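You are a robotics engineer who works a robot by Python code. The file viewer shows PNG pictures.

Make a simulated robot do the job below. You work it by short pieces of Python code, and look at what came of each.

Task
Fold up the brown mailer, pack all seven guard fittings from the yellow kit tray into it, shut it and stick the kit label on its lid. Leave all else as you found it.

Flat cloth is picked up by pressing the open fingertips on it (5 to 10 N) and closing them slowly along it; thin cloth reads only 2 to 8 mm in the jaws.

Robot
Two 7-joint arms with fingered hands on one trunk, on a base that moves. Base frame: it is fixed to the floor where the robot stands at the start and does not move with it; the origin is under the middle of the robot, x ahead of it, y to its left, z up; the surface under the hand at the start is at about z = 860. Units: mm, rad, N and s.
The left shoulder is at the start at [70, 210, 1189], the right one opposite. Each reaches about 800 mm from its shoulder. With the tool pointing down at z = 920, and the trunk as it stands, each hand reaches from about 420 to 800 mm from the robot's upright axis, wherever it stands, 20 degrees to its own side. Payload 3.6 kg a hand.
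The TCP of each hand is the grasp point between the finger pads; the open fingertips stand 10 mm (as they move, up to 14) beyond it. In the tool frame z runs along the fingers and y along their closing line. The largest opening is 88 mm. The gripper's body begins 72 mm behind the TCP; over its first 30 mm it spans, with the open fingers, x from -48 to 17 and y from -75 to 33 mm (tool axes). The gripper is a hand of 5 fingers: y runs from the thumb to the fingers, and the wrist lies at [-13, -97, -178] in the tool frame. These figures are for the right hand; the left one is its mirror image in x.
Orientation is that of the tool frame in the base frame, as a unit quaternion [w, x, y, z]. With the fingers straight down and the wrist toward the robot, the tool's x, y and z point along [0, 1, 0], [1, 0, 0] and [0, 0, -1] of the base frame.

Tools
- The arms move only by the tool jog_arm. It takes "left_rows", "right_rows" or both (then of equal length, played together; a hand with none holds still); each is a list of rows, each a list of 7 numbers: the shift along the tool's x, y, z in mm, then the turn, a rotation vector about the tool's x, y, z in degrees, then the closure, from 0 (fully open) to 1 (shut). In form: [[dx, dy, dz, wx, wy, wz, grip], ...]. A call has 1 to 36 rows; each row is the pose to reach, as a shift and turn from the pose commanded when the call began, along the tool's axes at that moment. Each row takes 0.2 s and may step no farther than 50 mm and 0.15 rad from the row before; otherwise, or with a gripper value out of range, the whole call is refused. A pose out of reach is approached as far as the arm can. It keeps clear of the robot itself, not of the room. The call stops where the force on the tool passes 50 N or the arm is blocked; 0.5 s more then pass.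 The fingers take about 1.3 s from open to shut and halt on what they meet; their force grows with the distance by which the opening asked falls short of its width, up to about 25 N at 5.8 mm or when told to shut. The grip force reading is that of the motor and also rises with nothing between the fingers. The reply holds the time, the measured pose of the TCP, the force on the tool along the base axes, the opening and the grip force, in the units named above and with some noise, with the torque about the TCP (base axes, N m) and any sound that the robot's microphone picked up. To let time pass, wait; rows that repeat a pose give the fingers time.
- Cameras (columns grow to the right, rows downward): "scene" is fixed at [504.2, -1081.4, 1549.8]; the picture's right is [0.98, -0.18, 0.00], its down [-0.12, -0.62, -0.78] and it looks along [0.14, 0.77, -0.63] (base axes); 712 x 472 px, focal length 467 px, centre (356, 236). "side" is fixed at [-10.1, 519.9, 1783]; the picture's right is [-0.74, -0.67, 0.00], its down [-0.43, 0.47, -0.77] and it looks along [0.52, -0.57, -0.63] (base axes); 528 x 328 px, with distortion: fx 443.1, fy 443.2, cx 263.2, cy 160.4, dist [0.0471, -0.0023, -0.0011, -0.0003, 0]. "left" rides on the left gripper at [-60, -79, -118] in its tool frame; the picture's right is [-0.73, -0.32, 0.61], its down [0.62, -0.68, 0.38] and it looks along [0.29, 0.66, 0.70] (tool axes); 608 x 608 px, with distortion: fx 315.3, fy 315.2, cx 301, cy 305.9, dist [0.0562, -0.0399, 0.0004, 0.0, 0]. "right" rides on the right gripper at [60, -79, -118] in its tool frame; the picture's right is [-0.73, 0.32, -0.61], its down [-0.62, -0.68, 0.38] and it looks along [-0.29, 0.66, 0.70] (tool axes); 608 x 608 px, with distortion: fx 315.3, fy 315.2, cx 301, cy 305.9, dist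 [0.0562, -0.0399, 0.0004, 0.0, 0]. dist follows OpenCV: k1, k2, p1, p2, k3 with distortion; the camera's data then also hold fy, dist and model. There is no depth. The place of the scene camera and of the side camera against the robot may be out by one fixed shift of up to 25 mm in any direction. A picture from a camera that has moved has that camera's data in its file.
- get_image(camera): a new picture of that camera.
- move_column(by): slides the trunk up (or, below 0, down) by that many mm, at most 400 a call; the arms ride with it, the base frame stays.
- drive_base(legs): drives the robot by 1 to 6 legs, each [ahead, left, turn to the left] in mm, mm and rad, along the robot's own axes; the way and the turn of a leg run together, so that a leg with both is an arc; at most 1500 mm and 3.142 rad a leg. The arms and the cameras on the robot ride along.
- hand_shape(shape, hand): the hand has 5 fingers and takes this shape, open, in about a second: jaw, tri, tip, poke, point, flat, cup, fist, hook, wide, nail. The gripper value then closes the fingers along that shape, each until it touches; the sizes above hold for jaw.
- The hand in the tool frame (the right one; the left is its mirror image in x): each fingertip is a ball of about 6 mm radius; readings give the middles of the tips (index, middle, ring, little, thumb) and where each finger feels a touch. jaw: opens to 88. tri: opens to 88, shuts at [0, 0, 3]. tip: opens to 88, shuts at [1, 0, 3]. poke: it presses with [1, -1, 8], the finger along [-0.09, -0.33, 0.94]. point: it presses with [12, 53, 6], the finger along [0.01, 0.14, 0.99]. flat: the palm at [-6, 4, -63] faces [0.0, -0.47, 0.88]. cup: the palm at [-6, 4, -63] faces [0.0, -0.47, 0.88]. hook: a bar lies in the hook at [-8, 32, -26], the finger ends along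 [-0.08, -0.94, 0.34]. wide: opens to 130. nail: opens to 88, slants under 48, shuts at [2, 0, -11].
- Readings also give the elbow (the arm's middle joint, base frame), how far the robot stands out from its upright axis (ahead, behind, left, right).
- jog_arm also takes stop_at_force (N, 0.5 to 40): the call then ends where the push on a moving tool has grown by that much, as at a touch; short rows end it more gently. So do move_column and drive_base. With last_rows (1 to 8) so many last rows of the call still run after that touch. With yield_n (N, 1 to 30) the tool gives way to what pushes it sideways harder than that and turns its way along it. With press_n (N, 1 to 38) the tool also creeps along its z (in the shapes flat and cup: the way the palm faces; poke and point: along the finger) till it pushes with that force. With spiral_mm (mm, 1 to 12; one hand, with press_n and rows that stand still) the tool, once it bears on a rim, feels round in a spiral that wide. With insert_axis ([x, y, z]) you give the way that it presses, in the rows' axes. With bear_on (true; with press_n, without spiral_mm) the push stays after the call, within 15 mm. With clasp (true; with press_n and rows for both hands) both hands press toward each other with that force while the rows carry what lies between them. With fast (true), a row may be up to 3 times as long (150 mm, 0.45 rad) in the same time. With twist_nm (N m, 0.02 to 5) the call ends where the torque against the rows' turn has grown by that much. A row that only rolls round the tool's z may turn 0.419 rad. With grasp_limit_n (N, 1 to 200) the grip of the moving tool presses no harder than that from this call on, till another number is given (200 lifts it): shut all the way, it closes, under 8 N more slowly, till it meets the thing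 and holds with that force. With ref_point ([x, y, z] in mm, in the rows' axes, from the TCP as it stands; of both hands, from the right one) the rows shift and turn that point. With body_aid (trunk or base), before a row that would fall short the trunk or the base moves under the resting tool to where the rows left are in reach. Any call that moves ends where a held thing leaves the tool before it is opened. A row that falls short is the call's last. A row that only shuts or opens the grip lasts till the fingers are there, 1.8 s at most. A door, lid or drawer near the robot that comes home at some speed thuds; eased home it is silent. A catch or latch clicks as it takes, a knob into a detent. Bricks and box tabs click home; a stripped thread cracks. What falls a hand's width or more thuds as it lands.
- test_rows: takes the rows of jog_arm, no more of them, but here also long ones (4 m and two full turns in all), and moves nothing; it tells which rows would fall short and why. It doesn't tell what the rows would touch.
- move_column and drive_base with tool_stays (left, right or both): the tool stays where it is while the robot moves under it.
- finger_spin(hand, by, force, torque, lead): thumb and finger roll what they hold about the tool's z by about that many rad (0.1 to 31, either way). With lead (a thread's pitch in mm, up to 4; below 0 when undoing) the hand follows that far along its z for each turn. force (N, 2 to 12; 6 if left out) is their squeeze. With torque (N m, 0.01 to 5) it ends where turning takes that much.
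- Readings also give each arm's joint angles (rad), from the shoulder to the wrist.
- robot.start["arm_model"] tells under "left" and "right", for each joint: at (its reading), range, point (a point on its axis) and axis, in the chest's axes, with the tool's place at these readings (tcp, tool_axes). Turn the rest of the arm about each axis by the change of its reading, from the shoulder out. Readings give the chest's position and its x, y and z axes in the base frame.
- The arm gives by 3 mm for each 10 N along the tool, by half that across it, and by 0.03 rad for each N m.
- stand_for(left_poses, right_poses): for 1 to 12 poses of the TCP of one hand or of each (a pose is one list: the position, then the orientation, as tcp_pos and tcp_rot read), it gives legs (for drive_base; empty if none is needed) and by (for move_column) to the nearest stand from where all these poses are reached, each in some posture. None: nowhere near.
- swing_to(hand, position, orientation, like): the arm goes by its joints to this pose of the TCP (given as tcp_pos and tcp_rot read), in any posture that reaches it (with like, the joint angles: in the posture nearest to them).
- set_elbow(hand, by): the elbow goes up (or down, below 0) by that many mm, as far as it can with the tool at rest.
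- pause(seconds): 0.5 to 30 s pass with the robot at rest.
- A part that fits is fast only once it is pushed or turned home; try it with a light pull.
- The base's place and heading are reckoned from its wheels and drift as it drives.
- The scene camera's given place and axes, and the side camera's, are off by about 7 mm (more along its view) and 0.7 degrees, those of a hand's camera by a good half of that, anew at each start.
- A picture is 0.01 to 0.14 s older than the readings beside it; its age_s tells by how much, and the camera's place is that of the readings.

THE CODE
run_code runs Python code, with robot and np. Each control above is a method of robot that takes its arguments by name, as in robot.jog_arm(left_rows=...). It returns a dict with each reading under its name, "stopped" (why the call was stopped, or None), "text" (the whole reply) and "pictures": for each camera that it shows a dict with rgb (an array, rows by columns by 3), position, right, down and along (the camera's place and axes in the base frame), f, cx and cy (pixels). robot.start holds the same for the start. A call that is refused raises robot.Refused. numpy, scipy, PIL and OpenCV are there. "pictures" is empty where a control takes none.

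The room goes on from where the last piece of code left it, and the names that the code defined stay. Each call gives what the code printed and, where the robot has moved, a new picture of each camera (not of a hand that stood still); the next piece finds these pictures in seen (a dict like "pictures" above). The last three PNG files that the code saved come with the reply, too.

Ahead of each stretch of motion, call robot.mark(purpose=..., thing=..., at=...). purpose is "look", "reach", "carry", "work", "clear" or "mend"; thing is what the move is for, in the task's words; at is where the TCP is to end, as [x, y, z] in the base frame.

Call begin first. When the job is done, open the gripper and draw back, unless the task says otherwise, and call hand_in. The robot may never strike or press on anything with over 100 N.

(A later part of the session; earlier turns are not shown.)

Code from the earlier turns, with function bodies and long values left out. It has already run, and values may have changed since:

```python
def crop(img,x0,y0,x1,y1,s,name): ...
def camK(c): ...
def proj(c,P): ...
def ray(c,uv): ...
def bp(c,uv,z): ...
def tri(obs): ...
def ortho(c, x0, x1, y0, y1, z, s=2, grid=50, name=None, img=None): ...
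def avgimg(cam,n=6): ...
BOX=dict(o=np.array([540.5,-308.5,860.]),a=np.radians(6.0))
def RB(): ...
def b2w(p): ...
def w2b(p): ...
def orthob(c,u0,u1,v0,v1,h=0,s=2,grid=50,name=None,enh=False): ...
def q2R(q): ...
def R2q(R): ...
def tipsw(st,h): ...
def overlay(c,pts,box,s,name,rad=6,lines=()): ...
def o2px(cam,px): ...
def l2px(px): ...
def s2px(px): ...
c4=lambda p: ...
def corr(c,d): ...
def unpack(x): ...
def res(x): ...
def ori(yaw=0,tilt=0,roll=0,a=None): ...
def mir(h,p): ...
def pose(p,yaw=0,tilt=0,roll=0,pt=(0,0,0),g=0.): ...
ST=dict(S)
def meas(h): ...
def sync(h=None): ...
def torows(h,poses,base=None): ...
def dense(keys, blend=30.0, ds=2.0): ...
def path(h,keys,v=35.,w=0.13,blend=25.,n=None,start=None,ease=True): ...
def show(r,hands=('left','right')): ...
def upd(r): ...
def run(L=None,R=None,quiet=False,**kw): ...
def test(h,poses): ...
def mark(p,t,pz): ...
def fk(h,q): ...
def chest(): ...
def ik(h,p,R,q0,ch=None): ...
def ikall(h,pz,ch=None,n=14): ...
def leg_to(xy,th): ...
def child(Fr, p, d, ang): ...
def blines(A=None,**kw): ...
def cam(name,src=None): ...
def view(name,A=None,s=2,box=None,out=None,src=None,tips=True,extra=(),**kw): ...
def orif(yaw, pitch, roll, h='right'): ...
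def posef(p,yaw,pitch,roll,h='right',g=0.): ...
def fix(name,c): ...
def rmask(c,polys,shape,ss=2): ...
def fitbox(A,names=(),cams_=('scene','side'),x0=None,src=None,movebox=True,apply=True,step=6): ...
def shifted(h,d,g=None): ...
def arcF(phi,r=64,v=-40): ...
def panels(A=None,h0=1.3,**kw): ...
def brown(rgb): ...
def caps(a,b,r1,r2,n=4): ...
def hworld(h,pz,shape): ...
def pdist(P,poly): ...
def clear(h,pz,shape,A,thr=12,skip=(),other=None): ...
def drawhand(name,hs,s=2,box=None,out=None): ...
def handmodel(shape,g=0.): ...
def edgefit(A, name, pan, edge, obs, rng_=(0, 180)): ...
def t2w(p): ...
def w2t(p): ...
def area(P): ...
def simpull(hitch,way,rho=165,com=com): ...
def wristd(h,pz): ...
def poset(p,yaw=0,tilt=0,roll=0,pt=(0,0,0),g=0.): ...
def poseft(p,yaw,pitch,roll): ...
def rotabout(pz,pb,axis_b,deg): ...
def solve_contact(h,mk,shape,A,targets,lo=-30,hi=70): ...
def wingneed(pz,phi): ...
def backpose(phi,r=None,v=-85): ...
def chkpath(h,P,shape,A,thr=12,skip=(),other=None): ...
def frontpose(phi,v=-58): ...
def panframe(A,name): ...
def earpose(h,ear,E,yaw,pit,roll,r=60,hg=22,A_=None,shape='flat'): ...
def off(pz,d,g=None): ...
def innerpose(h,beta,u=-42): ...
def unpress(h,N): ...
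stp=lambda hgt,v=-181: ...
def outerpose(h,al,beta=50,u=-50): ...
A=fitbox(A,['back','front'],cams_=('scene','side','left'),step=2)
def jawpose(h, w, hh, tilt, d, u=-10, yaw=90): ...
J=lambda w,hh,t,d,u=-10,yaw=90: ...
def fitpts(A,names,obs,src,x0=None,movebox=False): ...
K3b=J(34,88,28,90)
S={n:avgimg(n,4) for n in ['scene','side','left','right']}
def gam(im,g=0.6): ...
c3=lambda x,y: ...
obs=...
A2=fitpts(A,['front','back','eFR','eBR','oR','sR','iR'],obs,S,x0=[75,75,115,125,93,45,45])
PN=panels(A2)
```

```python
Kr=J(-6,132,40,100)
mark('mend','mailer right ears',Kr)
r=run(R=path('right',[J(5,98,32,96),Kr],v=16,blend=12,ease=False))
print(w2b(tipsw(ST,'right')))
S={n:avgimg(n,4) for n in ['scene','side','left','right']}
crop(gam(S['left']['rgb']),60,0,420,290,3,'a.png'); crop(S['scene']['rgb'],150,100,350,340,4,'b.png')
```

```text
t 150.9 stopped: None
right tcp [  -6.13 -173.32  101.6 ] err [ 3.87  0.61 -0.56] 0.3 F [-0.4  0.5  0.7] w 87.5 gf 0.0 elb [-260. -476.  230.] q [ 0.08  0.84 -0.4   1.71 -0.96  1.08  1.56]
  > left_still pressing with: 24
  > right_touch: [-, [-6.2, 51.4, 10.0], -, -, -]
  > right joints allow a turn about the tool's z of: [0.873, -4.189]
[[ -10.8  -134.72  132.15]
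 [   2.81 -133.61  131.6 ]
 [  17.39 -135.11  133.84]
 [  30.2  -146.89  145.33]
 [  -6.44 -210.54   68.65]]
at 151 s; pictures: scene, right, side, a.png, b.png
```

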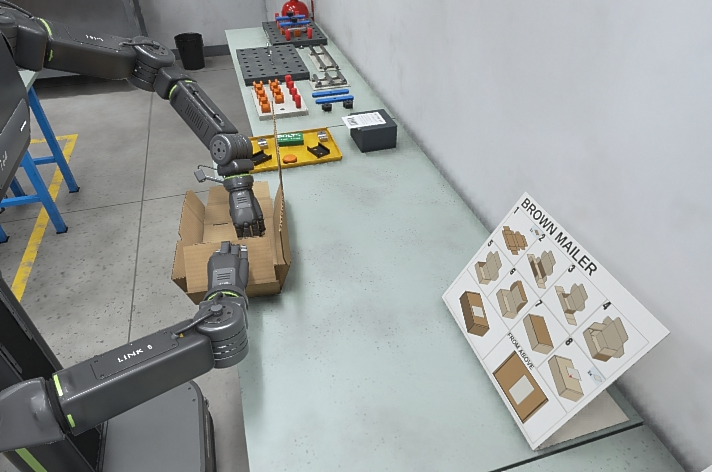

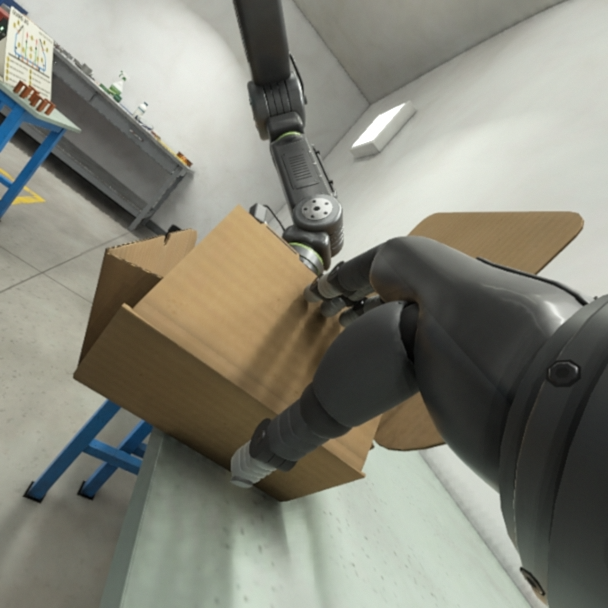

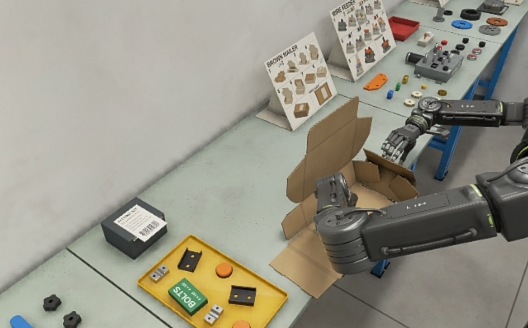

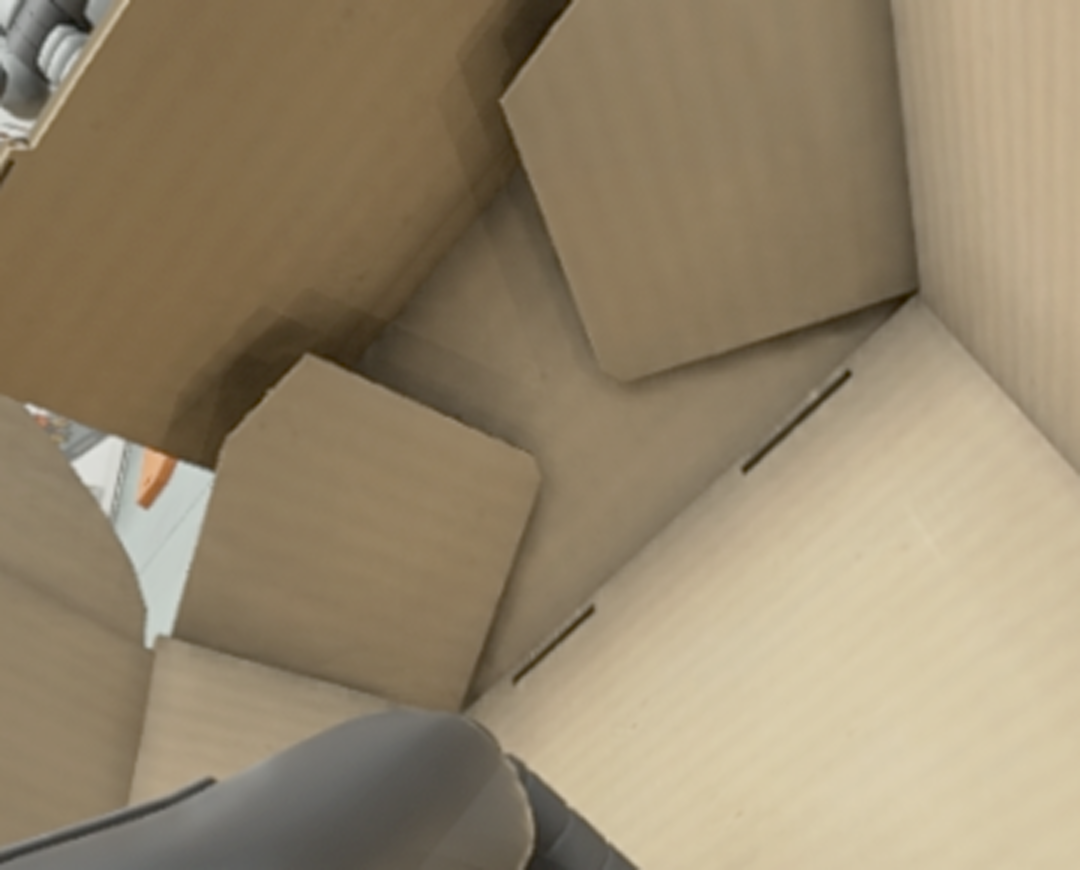

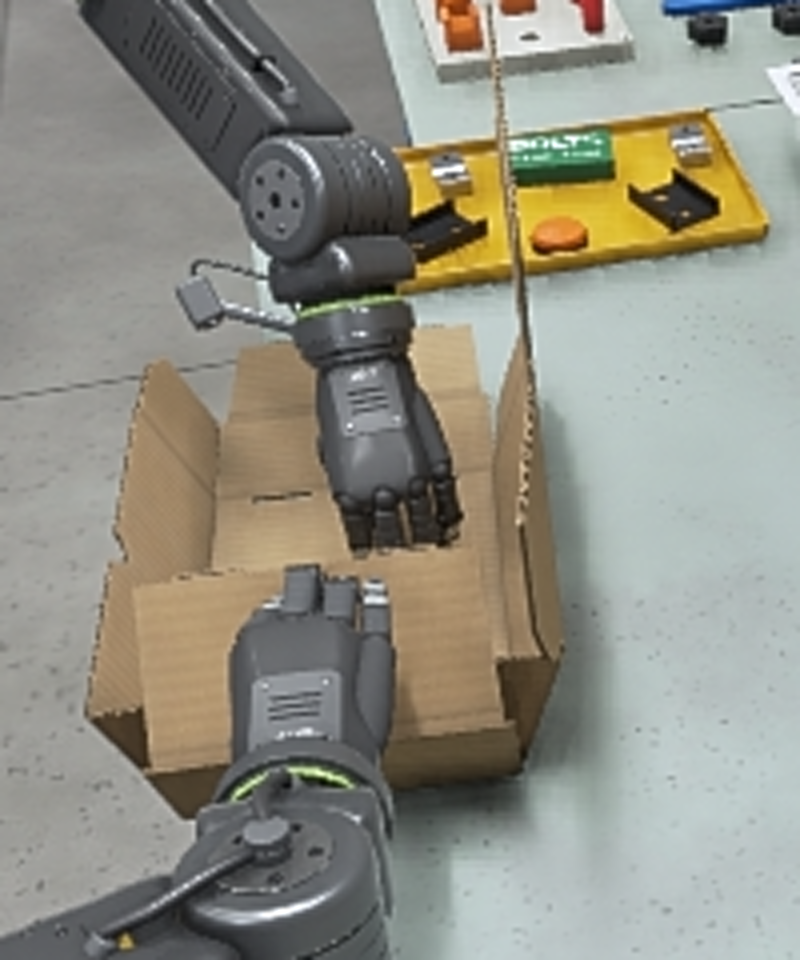

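```python
obs=[('left','eFR',1,c3(626,380)),('left','eFR',2,c3(502,102)),('left','eBR',1,c3(540,465)),('left','eBR',2,c3(305,353)),('left','base',0,c3(920,295)),('left','back',1,c3(160,636)),
('right','oR',1,(124,304)),('right','oR',2,(364,475)),('right','iR',1,(238,207)),('right','front',2,(105,249)),('right','oR',0,(74,377)),('right','oR',3,(281,501))]
o_,a_=BOX['o'].copy(),BOX['a']
A2=fitpts(A,['front','back','eFR','eBR','oR','iR'],obs,S,x0=[70,70,85,85,65,30],movebox=True)
PN=panels(A2)
for k in ('oR','iR','eFR','eBR'): print(k,PN[k].round().tolist())
view('left',A2,2.5,box=(60,0,420,290),src=S,out='a.png'); view('right',A2,2.5,box=(60,160,460,520),src=S,out='c.png')
print(w2b(tipsw(ST,'right')))
```

```text
{'du': np.float64(0.6), 'dv': np.float64(4.5), 'da': np.float64(-0.8), 'front': np.float64(68.5), 'back': np.float64(68.9), 'eFR': np.float64(80.1), 'eBR': np.float64(81.0), 'oR': np.float64(64.0), 'iR': np.float64(35.6)}
[[-1.5, 3.9], [2.3, -4.8], [4.8, -0.2], [-1.8, -1.2], [8.2, -0.5], [-1.9, 0.4], [1.6, 2.6], [-3.7, -0.4], [-0.4, -0.3], [2.0, 5.8], [-0.5, 2.1], [-3.3, 2.9]]
oR [[-82.0, -128.0, 1.0], [-82.0, -163.0, 74.0], [82.0, -163.0, 74.0], [82.0, -128.0, 1.0]]
iR [[-78.0, -163.0, 80.0], [-76.0, -118.0, 143.0], [76.0, -118.0, 143.0], [78.0, -163.0, 80.0]]
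eFR [[-83.0, -126.0, 4.0], [-12.0, -139.0, 32.0], [-34.0, -139.0, 87.0], [-59.0, -135.0, 90.0], [-110.0, -126.0, 73.0]]
eBR [[83.0, -126.0, 4.0], [12.0, -138.0, 32.0], [33.0, -138.0, 87.0], [58.0, -134.0, 90.0], [110.0, -126.0, 73.0]]
[[  -9.47 -139.35  132.15]
 [   4.12 -138.05  131.6 ]
 [  18.73 -139.35  133.84]
 [  31.7  -150.94  145.33]
 [  -4.03 -215.11   68.65]]
at 151 s; pictures: a.png, c.png
```

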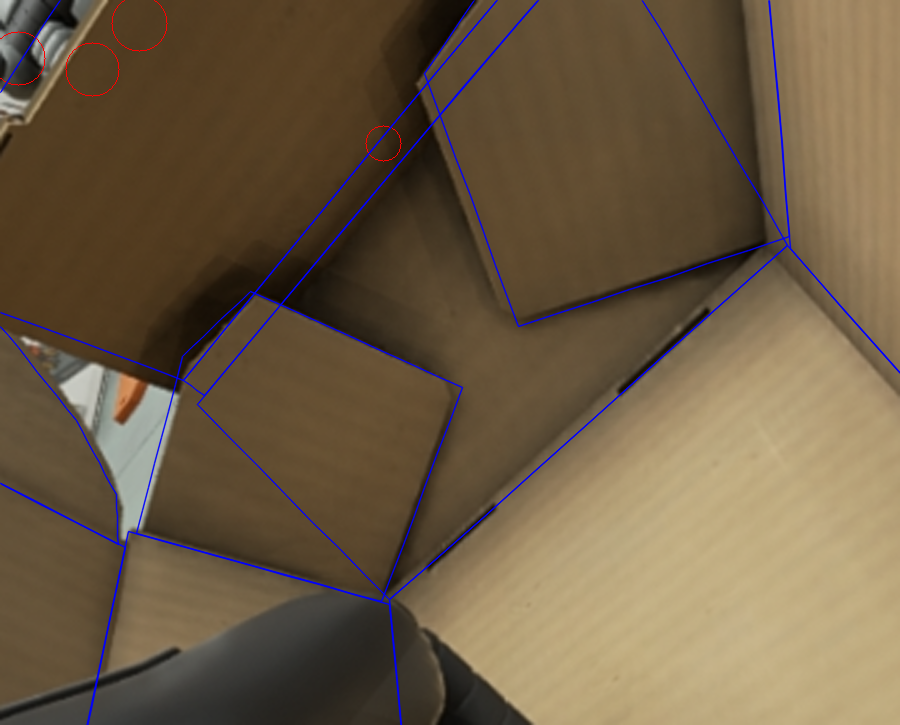

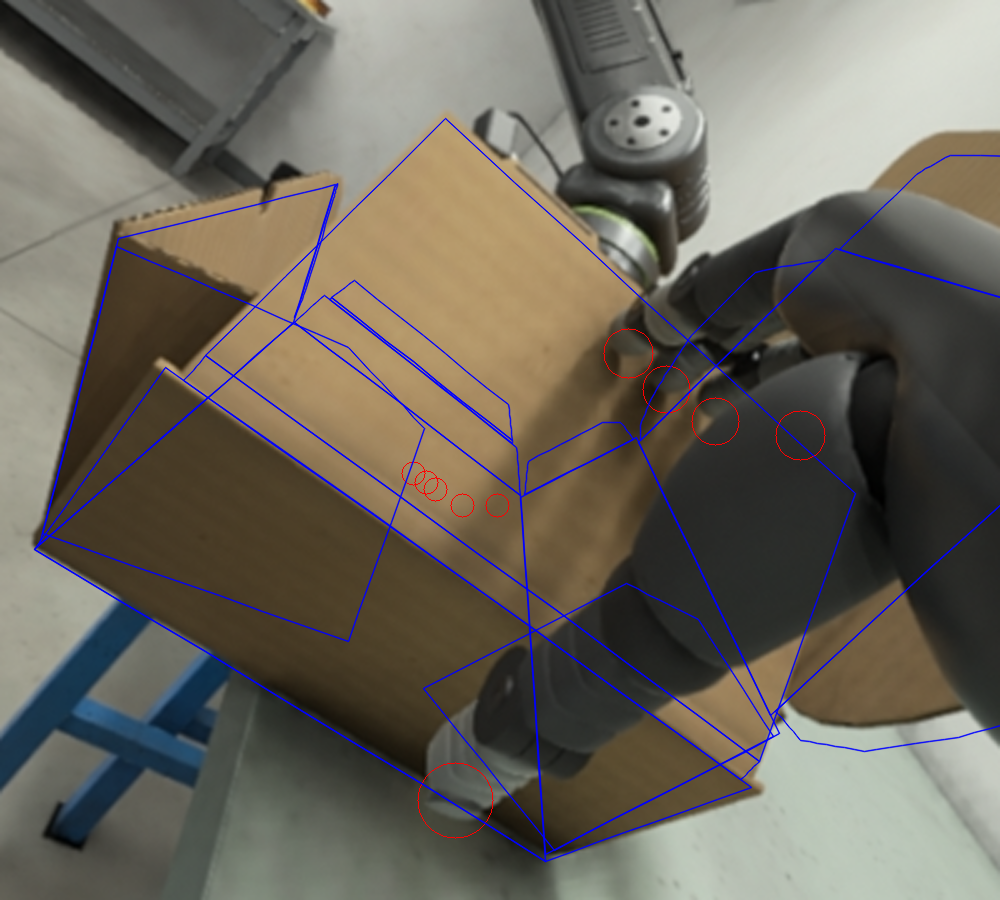

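```python
BOX['o'],BOX['a']=o_,a_
Kq=J(46,86,25,100,u=-8)
mark('work','mailer right inner wall',Kq)
r=run(R=path('right',[J(3,140,40,100,u=-8),J(24,133,40,100,u=-8),J(40,112,34,100,u=-8),Kq],v=13,blend=8,ease=False))
print(w2b(tipsw(ST,'right')))
S={n:avgimg(n,4) for n in ['scene','side','left','right']}
crop(gam(S['left']['rgb']),60,0,420,290,3,'a.png'); crop(S['scene']['rgb'],150,100,350,340,4,'b.png')
```

```text
t 152.6 stopped: None
right tcp [  -6.4  -124.91   71.6 ] err [1.6  3.37 4.01] 0.8 F [-0.28  2.7  11.7 ] w 83.7 gf 0.1 elb [-228. -459.  230.] q [ 0.25  0.81 -0.63  1.8  -1.33  0.93  1.87]
  > left_still pressing with: 24
  > right_touch: [[5.1, 52.8, 3.6], [-7.9, 60.0, 6.5], [-23.0, 51.2, 3.8], -, -]
  > right joints allow a turn about the tool's z of: [0.698, -4.363]
[[ -12.32  -74.87   93.73]
 [   2.67  -72.74   95.6 ]
 [  16.08  -77.93   94.7 ]
 [  29.83  -88.35  107.38]
 [  -6.58 -169.15   48.91]]
at 153 s; pictures: scene, right, side, a.png, b.png
```

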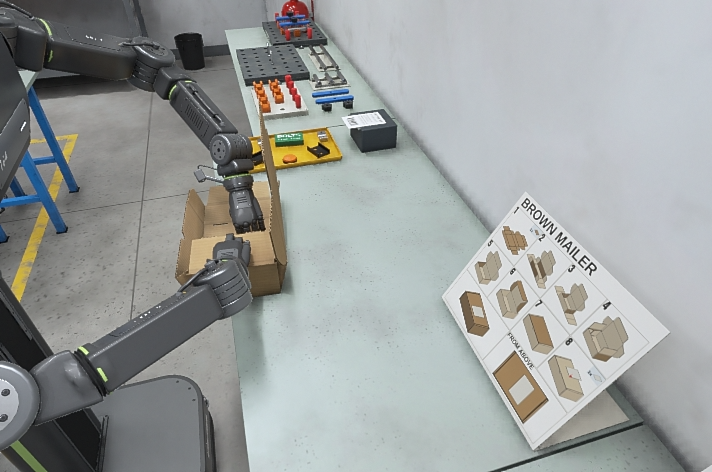

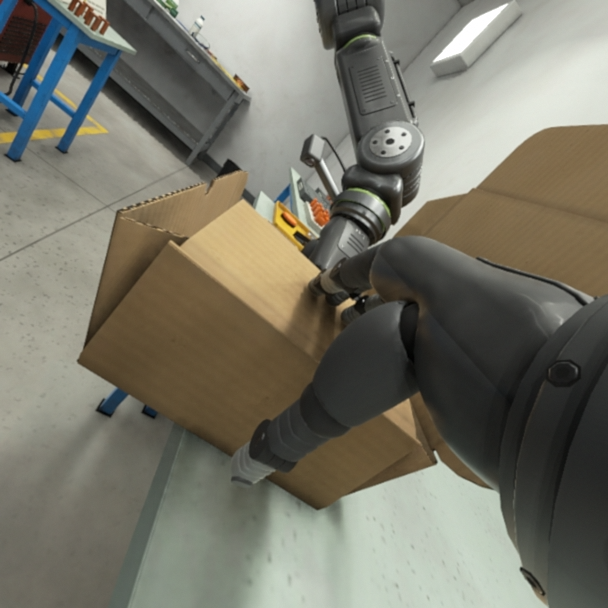

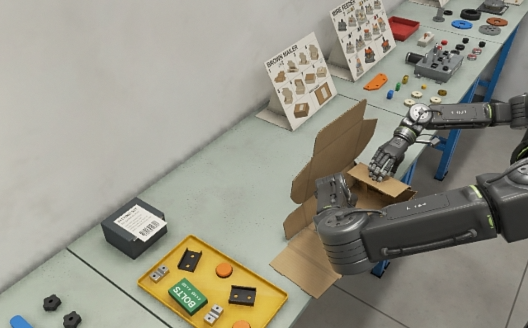

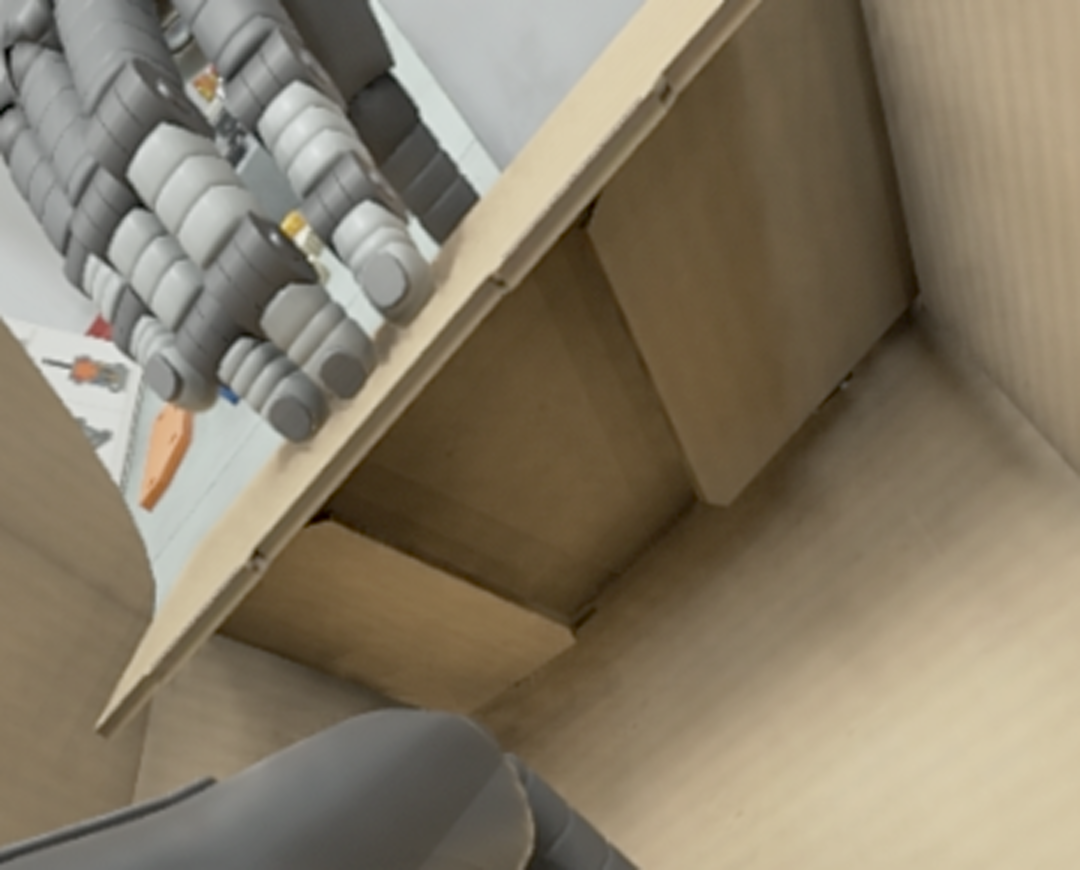

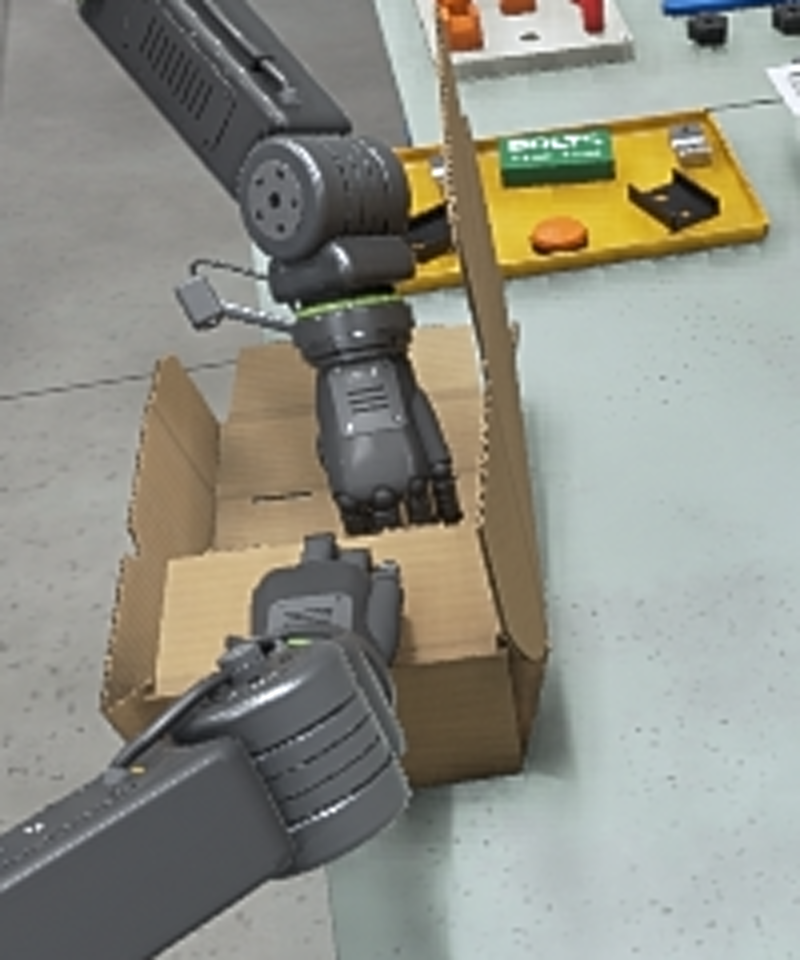

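```python
Kq=J(42,74,22,100,u=-8)
mark('work','mailer right inner wall',Kq)
r=run(R=path('right',[Kq],v=4,ease=False))
print(w2b(tipsw(ST,'right')), ST['right_fingertips'], ST['left_contact_force'])
S={n:avgimg(n,4) for n in ['scene','side','left','right']}
crop(gam(S['left']['rgb']),60,0,420,290,3,'a.png'); crop(S['scene']['rgb'],150,100,350,340,4,'b.png')
```

```text
t 153.9 stopped: None
right tcp [  -6.22 -127.61   64.7 ] err [1.78 5.57 6.65] 1.5 F [ 1.06  6.39 18.9 ] w 83.2 gf 0.1 elb [-226. -459.  232.] q [ 0.26  0.82 -0.66  1.8  -1.37  0.92  1.9 ]
  > left_still pressing with: 24
  > right_touch: [[5.1, 46.0, 4.6], [-9.2, 51.9, 8.2], [-22.3, 46.3, 5.1], -, -]
  > right joints allow a turn about the tool's z of: [0.698, -4.363]
[[ -11.65  -81.6    82.42]
 [   3.05  -79.88   81.96]
 [  16.15  -83.31   83.07]
 [  29.74  -89.51   99.12]
 [  -6.17 -172.74   43.84]] [[5.1, 49.3, 2.0], [-9.6, 50.6, 3.2], [-22.7, 47.8, 0.9], [-36.4, 48.4, -16.2], [0.3, -49.7, 1.2]] [0.5, -3.4, 22.7]
at 154 s; pictures: scene, right, side, a.png, b.png
```

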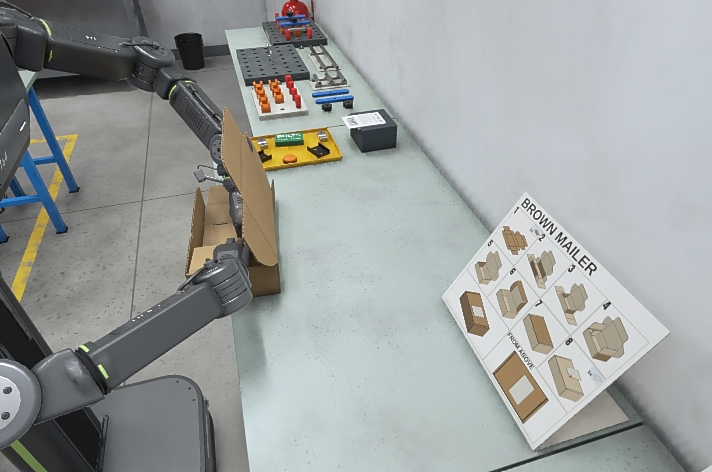

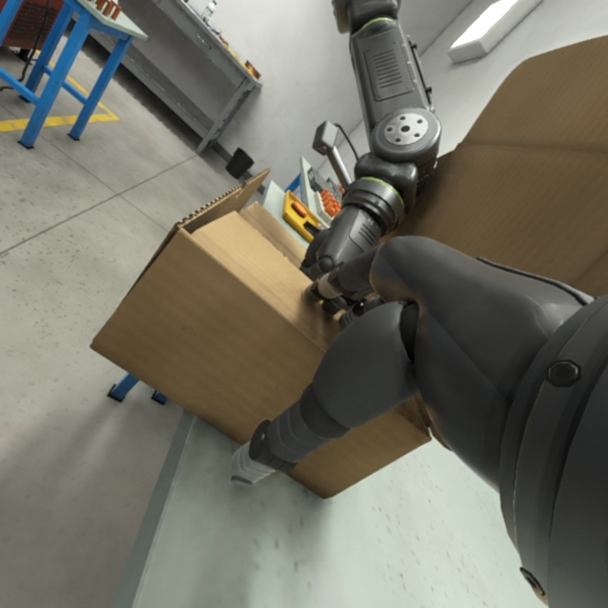

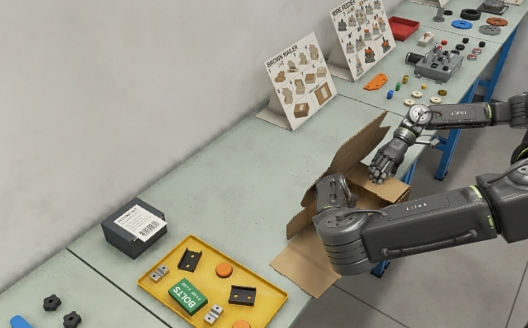

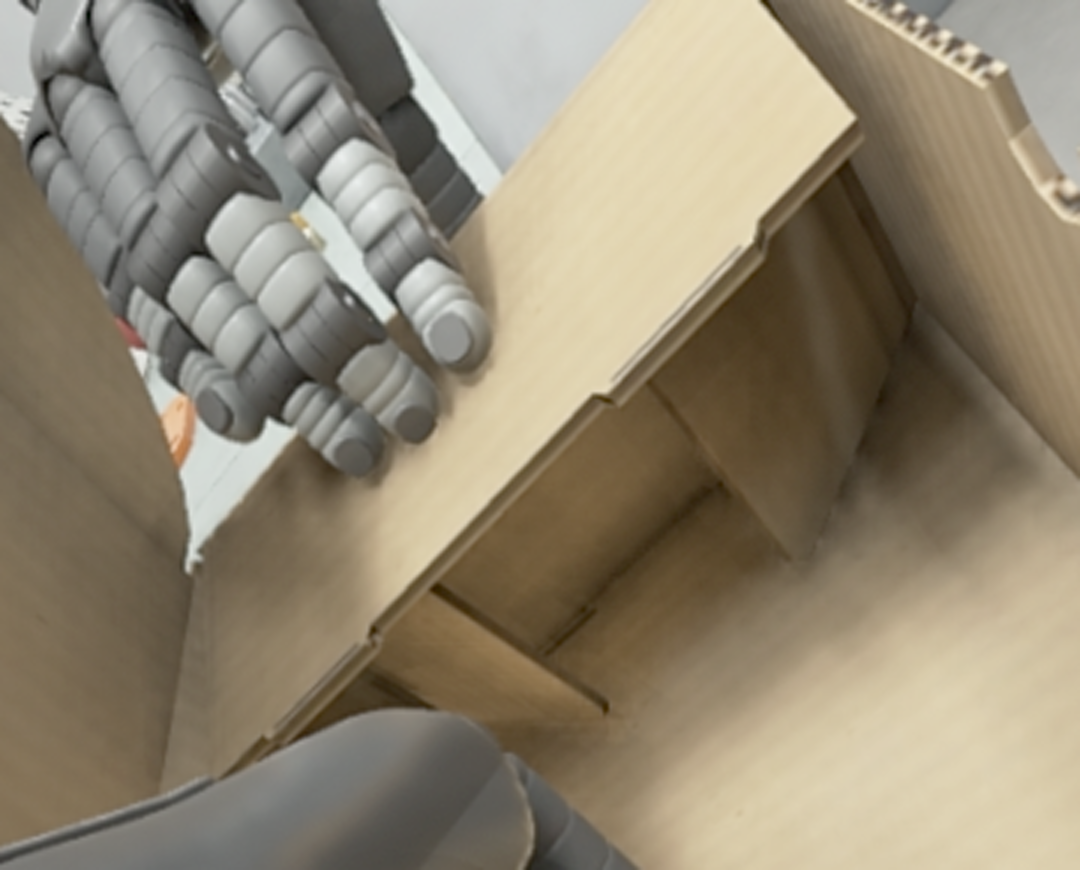

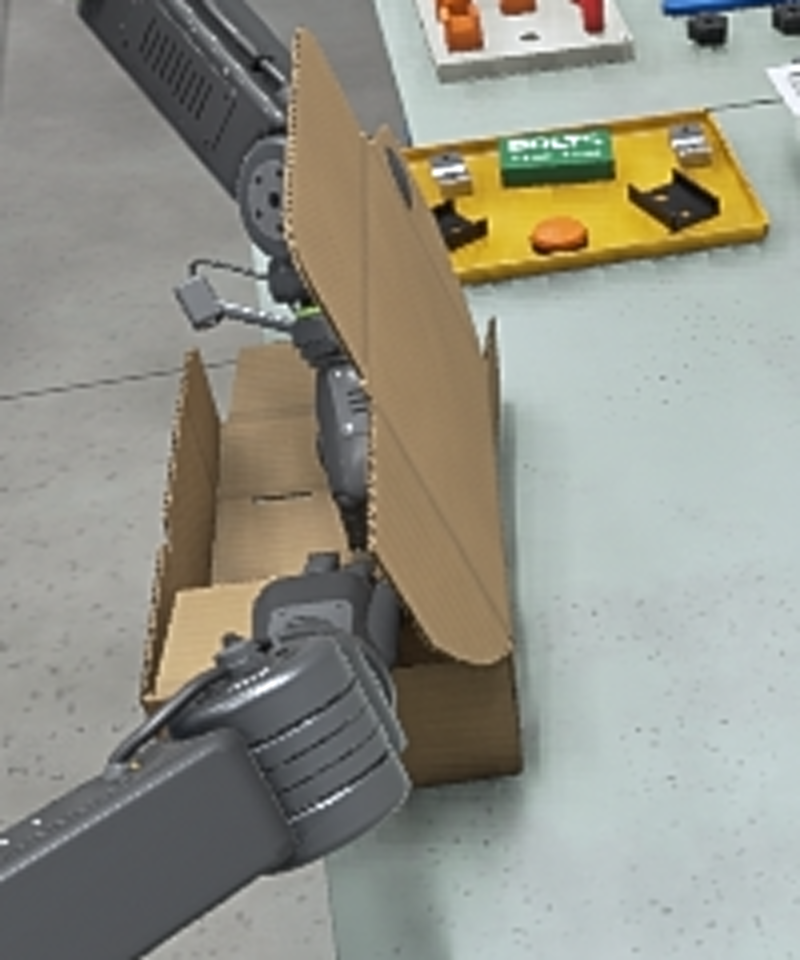

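```python
obs=[('left','eFR',1,c3(796,565)),('left','eBR',1,c3(607,712)),('left','iR',1,c3(860,128)),('left','base',0,c3(917,300)),('left','back',1,c3(195,570)),
('right','oR',1,(180,228)),('right','iR',1,(236,211)),('right','oR',0,(90,346)),('right','oR',3,(324,498))]
A2=fitpts({**A,'sR':50},['front','back','eFR','eBR','oR','iR'],obs[:5],S,x0=[91,91,125,125,90,50])
A2=fitpts({**A,'sR':50,'front':91.5,'back':91.5,'oR':90},['eFR','eBR','iR'],obs[:5],S,x0=[125,125,50])
PN=panels(A2)
for k in ('oR','iR','eFR','eBR'): print(k,PN[k].round().tolist())
S2=dict(S); S2['left']=dict(S['left'],rgb=gam(S['left']['rgb']))
view('left',A2,2.5,box=(60,0,420,290),src=S2,out='a.png'); view('right',A2,2.5,box=(60,160,460,520),src=S,out='c.png');view('side',A2,5,box=(260,90,460,300),src=S,out='b.png')
```

```text
{'front': np.float64(86.2), 'back': np.float64(84.8), 'eFR': np.float64(135.1), 'eBR': np.float64(134.3), 'oR': np.float64(80.1), 'iR': np.float64(65.7)}
[[0.0, -0.0], [0.5, 0.2], [-0.0, -0.0], [5.0, -3.8], [-3.7, -1.1]]
{'eFR': np.float64(132.8), 'eBR': np.float64(132.4), 'iR': np.float64(52.0)}
[[0.2, 5.5], [8.6, 1.3], [5.6, -1.4], [5.0, -3.8], [3.0, -9.9]]
oR [[-82.0, -128.0, 1.0], [-82.0, -128.0, 82.0], [82.0, -128.0, 82.0], [82.0, -128.0, 1.0]]
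iR [[-78.0, -123.0, 86.0], [-76.0, -47.0, 70.0], [76.0, -47.0, 70.0], [78.0, -123.0, 86.0]]
eFR [[-82.0, -126.0, 4.0], [-25.0, -73.0, 3.0], [-24.0, -73.0, 62.0], [-40.0, -88.0, 74.0], [-80.0, -126.0, 78.0]]
eBR [[82.0, -126.0, 4.0], [25.0, -73.0, 3.0], [23.0, -73.0, 62.0], [39.0, -88.0, 74.0], [80.0, -126.0, 78.0]]
at 154 s; pictures: a.png, c.png, b.png
```

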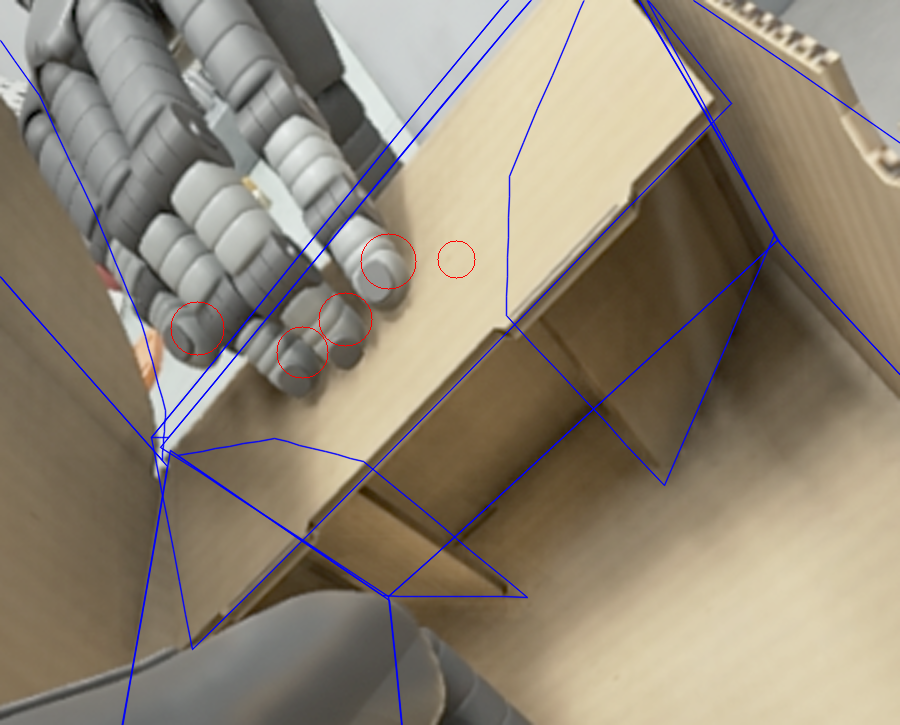

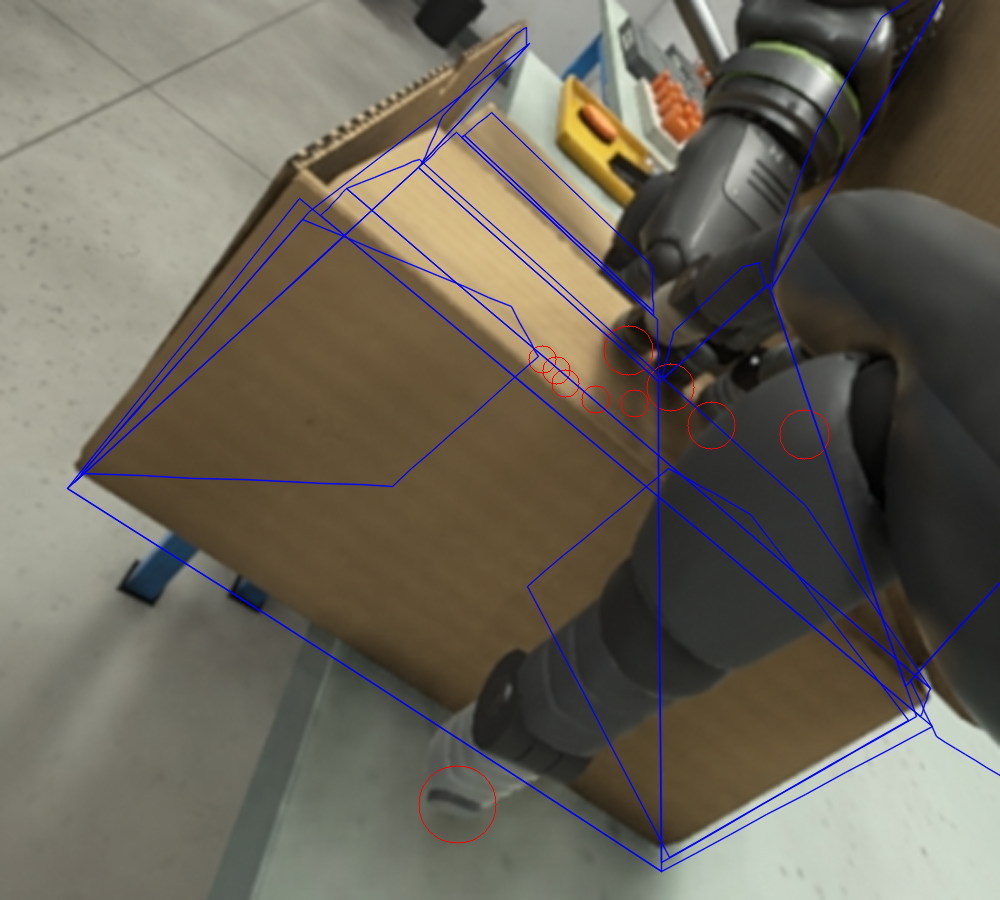

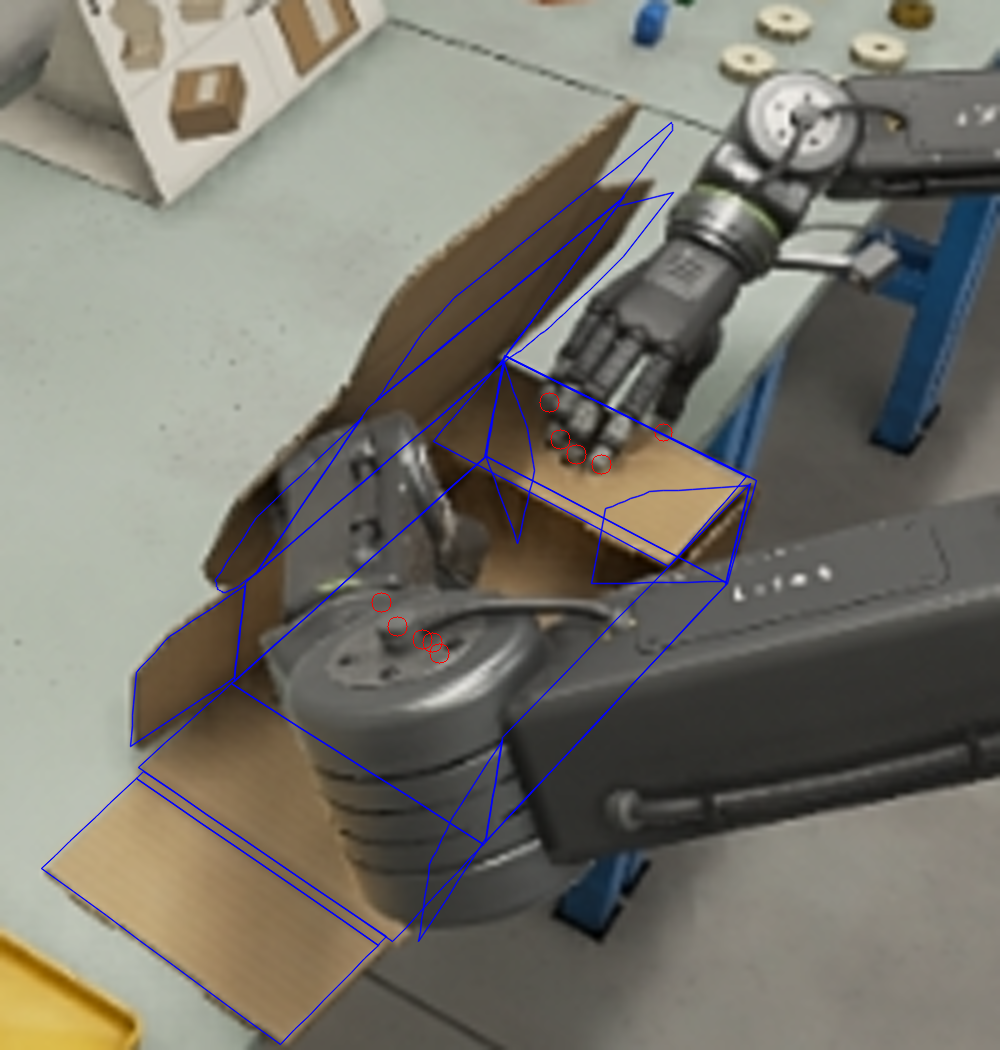

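```python
Kq=J(27,78,34,100,u=-8)
mark('work','mailer right ears',Kq)
r=run(R=path('right',[Kq],v=5,w=0.07,ease=False))
print(w2b(tipsw(ST,'right')), ST['right_fingertips'], ST['left_contact_force'])
S={n:avgimg(n,4) for n in ['scene','side','left','right']}
crop(gam(S['left']['rgb']),60,0,420,290,3,'a.png'); crop(S['scene']['rgb'],150,100,350,340,4,'b.png')
```

```text
t 155.1 stopped: None
right tcp [  -7.41 -137.1    57.6 ] err [0.59 6.72 5.07] 0.7 F [ 0.7  11.19 13.1 ] w 86.9 gf 0.0 elb [-245. -453.  215.] q [ 0.16  0.76 -0.54  1.66 -1.11  0.99  1.59]
  > left_still pressing with: 24
  > right_touch: [[5.2, 46.3, 5.5], [-9.2, 46.7, 6.8], -, -, -]
  > right joints allow a turn about the tool's z of: [0.698, -4.014]
[[ -12.61  -95.51   82.  ]
 [   1.69  -95.45   82.32]
 [  15.08  -96.66   85.53]
 [  28.85 -106.5    98.58]
 [  -7.59 -177.29   28.32]] [[5.1, 48.1, 3.6], [-9.2, 48.3, 3.4], [-22.6, 49.1, 0.1], [-36.4, 48.4, -16.2], [0.3, -49.7, 1.2]] [0.7, -4.7, 23.7]
at 155 s; pictures: scene, right, side, a.png, b.png
```

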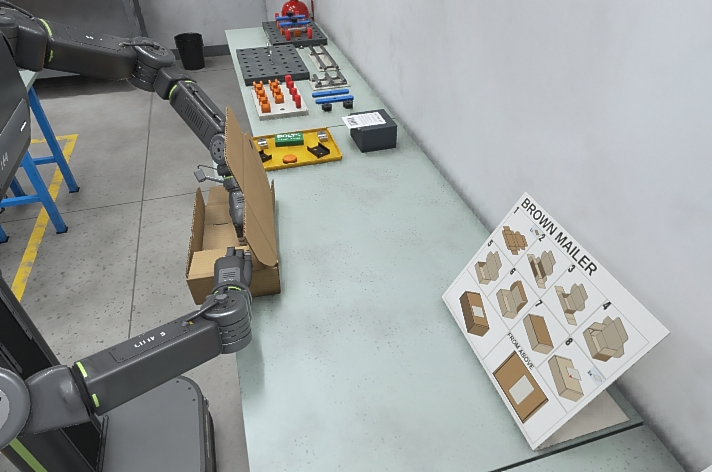

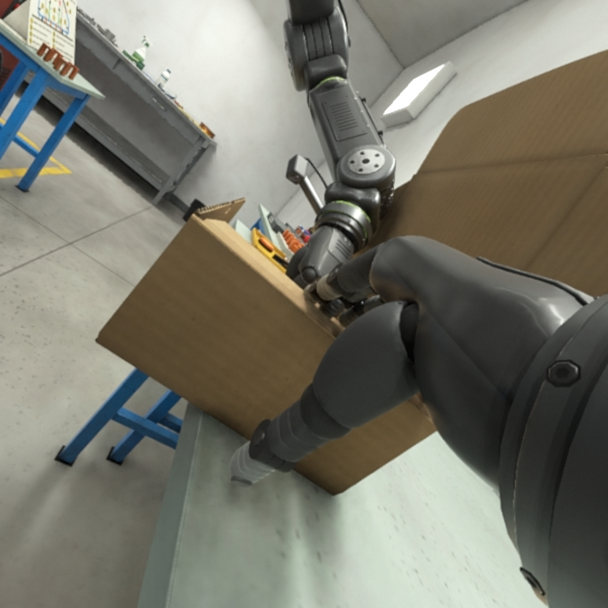

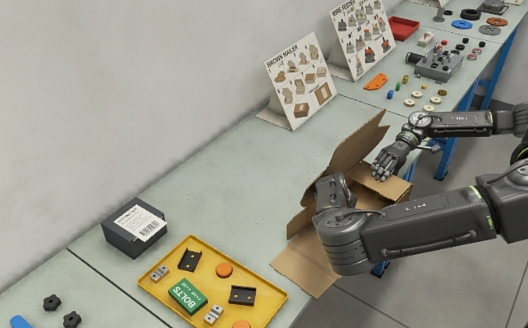

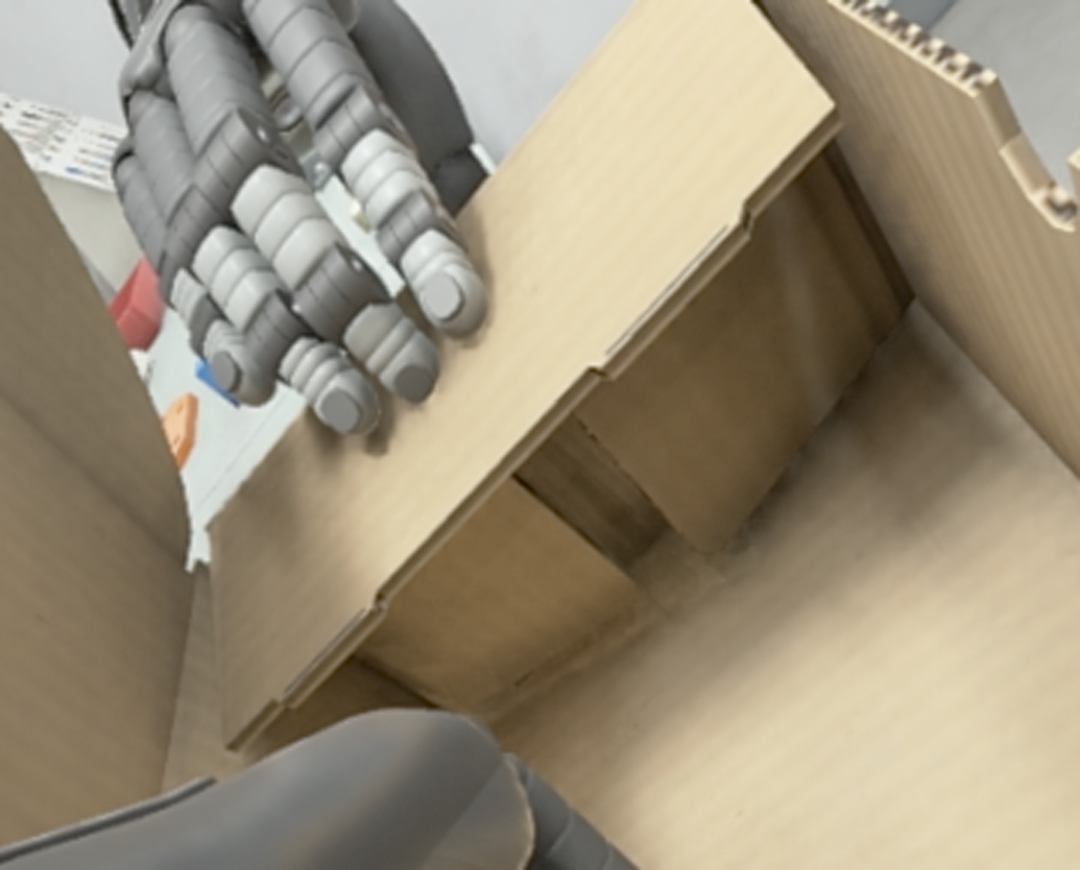

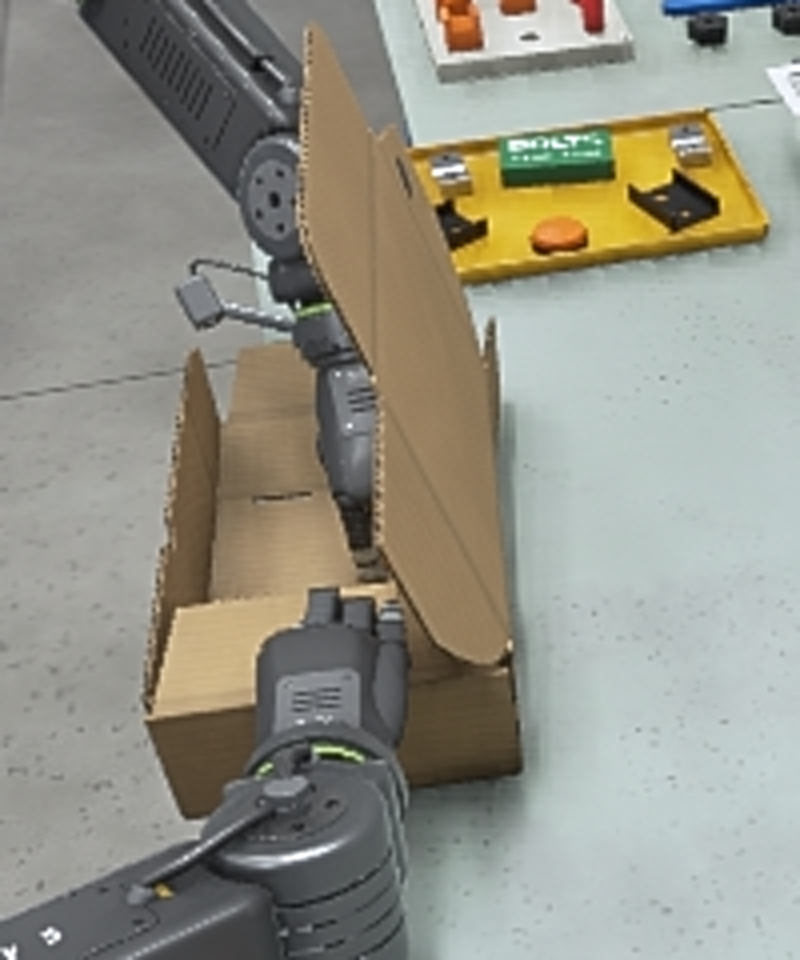

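```python
Kq=J(19,69,30,100,u=-8)
mark('work','mailer right inner wall',Kq)
r=run(R=path('right',[Kq],v=4.5,w=0.07,ease=False))
print(w2b(tipsw(ST,'right')), ST['right_fingertips'], ST['left_contact_force'])
S={n:avgimg(n,4) for n in ['scene','side','left','right']}
crop(gam(S['left']['rgb']),60,0,420,290,3,'a.png'); crop(S['scene']['rgb'],150,100,350,340,4,'b.png')
```

```text
t 156.4 stopped: None
right tcp [  -7.37 -144.31   55.2 ] err [0.63 9.2  8.6 ] 1.2 F [ 1.84 15.58 19.2 ] w 83.7 gf 0.0 elb [-244. -460.  222.] q [ 0.17  0.8  -0.56  1.68 -1.15  0.98  1.64]
  > left_still pressing with: 24
  > right_touch: [[4.9, 51.2, 3.1], [-10.3, 53.3, 4.5], [-22.6, 50.3, 2.8], -, -]
  > right joints allow a turn about the tool's z of: [0.698, -4.189]
[[ -13.45  -99.23   81.7 ]
 [   1.53  -95.79   81.9 ]
 [  15.25 -100.     82.97]
 [  28.87 -111.19   94.18]
 [  -7.5  -186.19   28.42]] [[5.9, 52.3, 0.7], [-9.1, 55.3, 2.3], [-22.8, 52.2, -0.8], [-36.4, 48.4, -16.2], [0.3, -49.7, 1.2]] [-0.4, -5.8, 23.7]
at 156 s; pictures: scene, right, side, a.png, b.png
```

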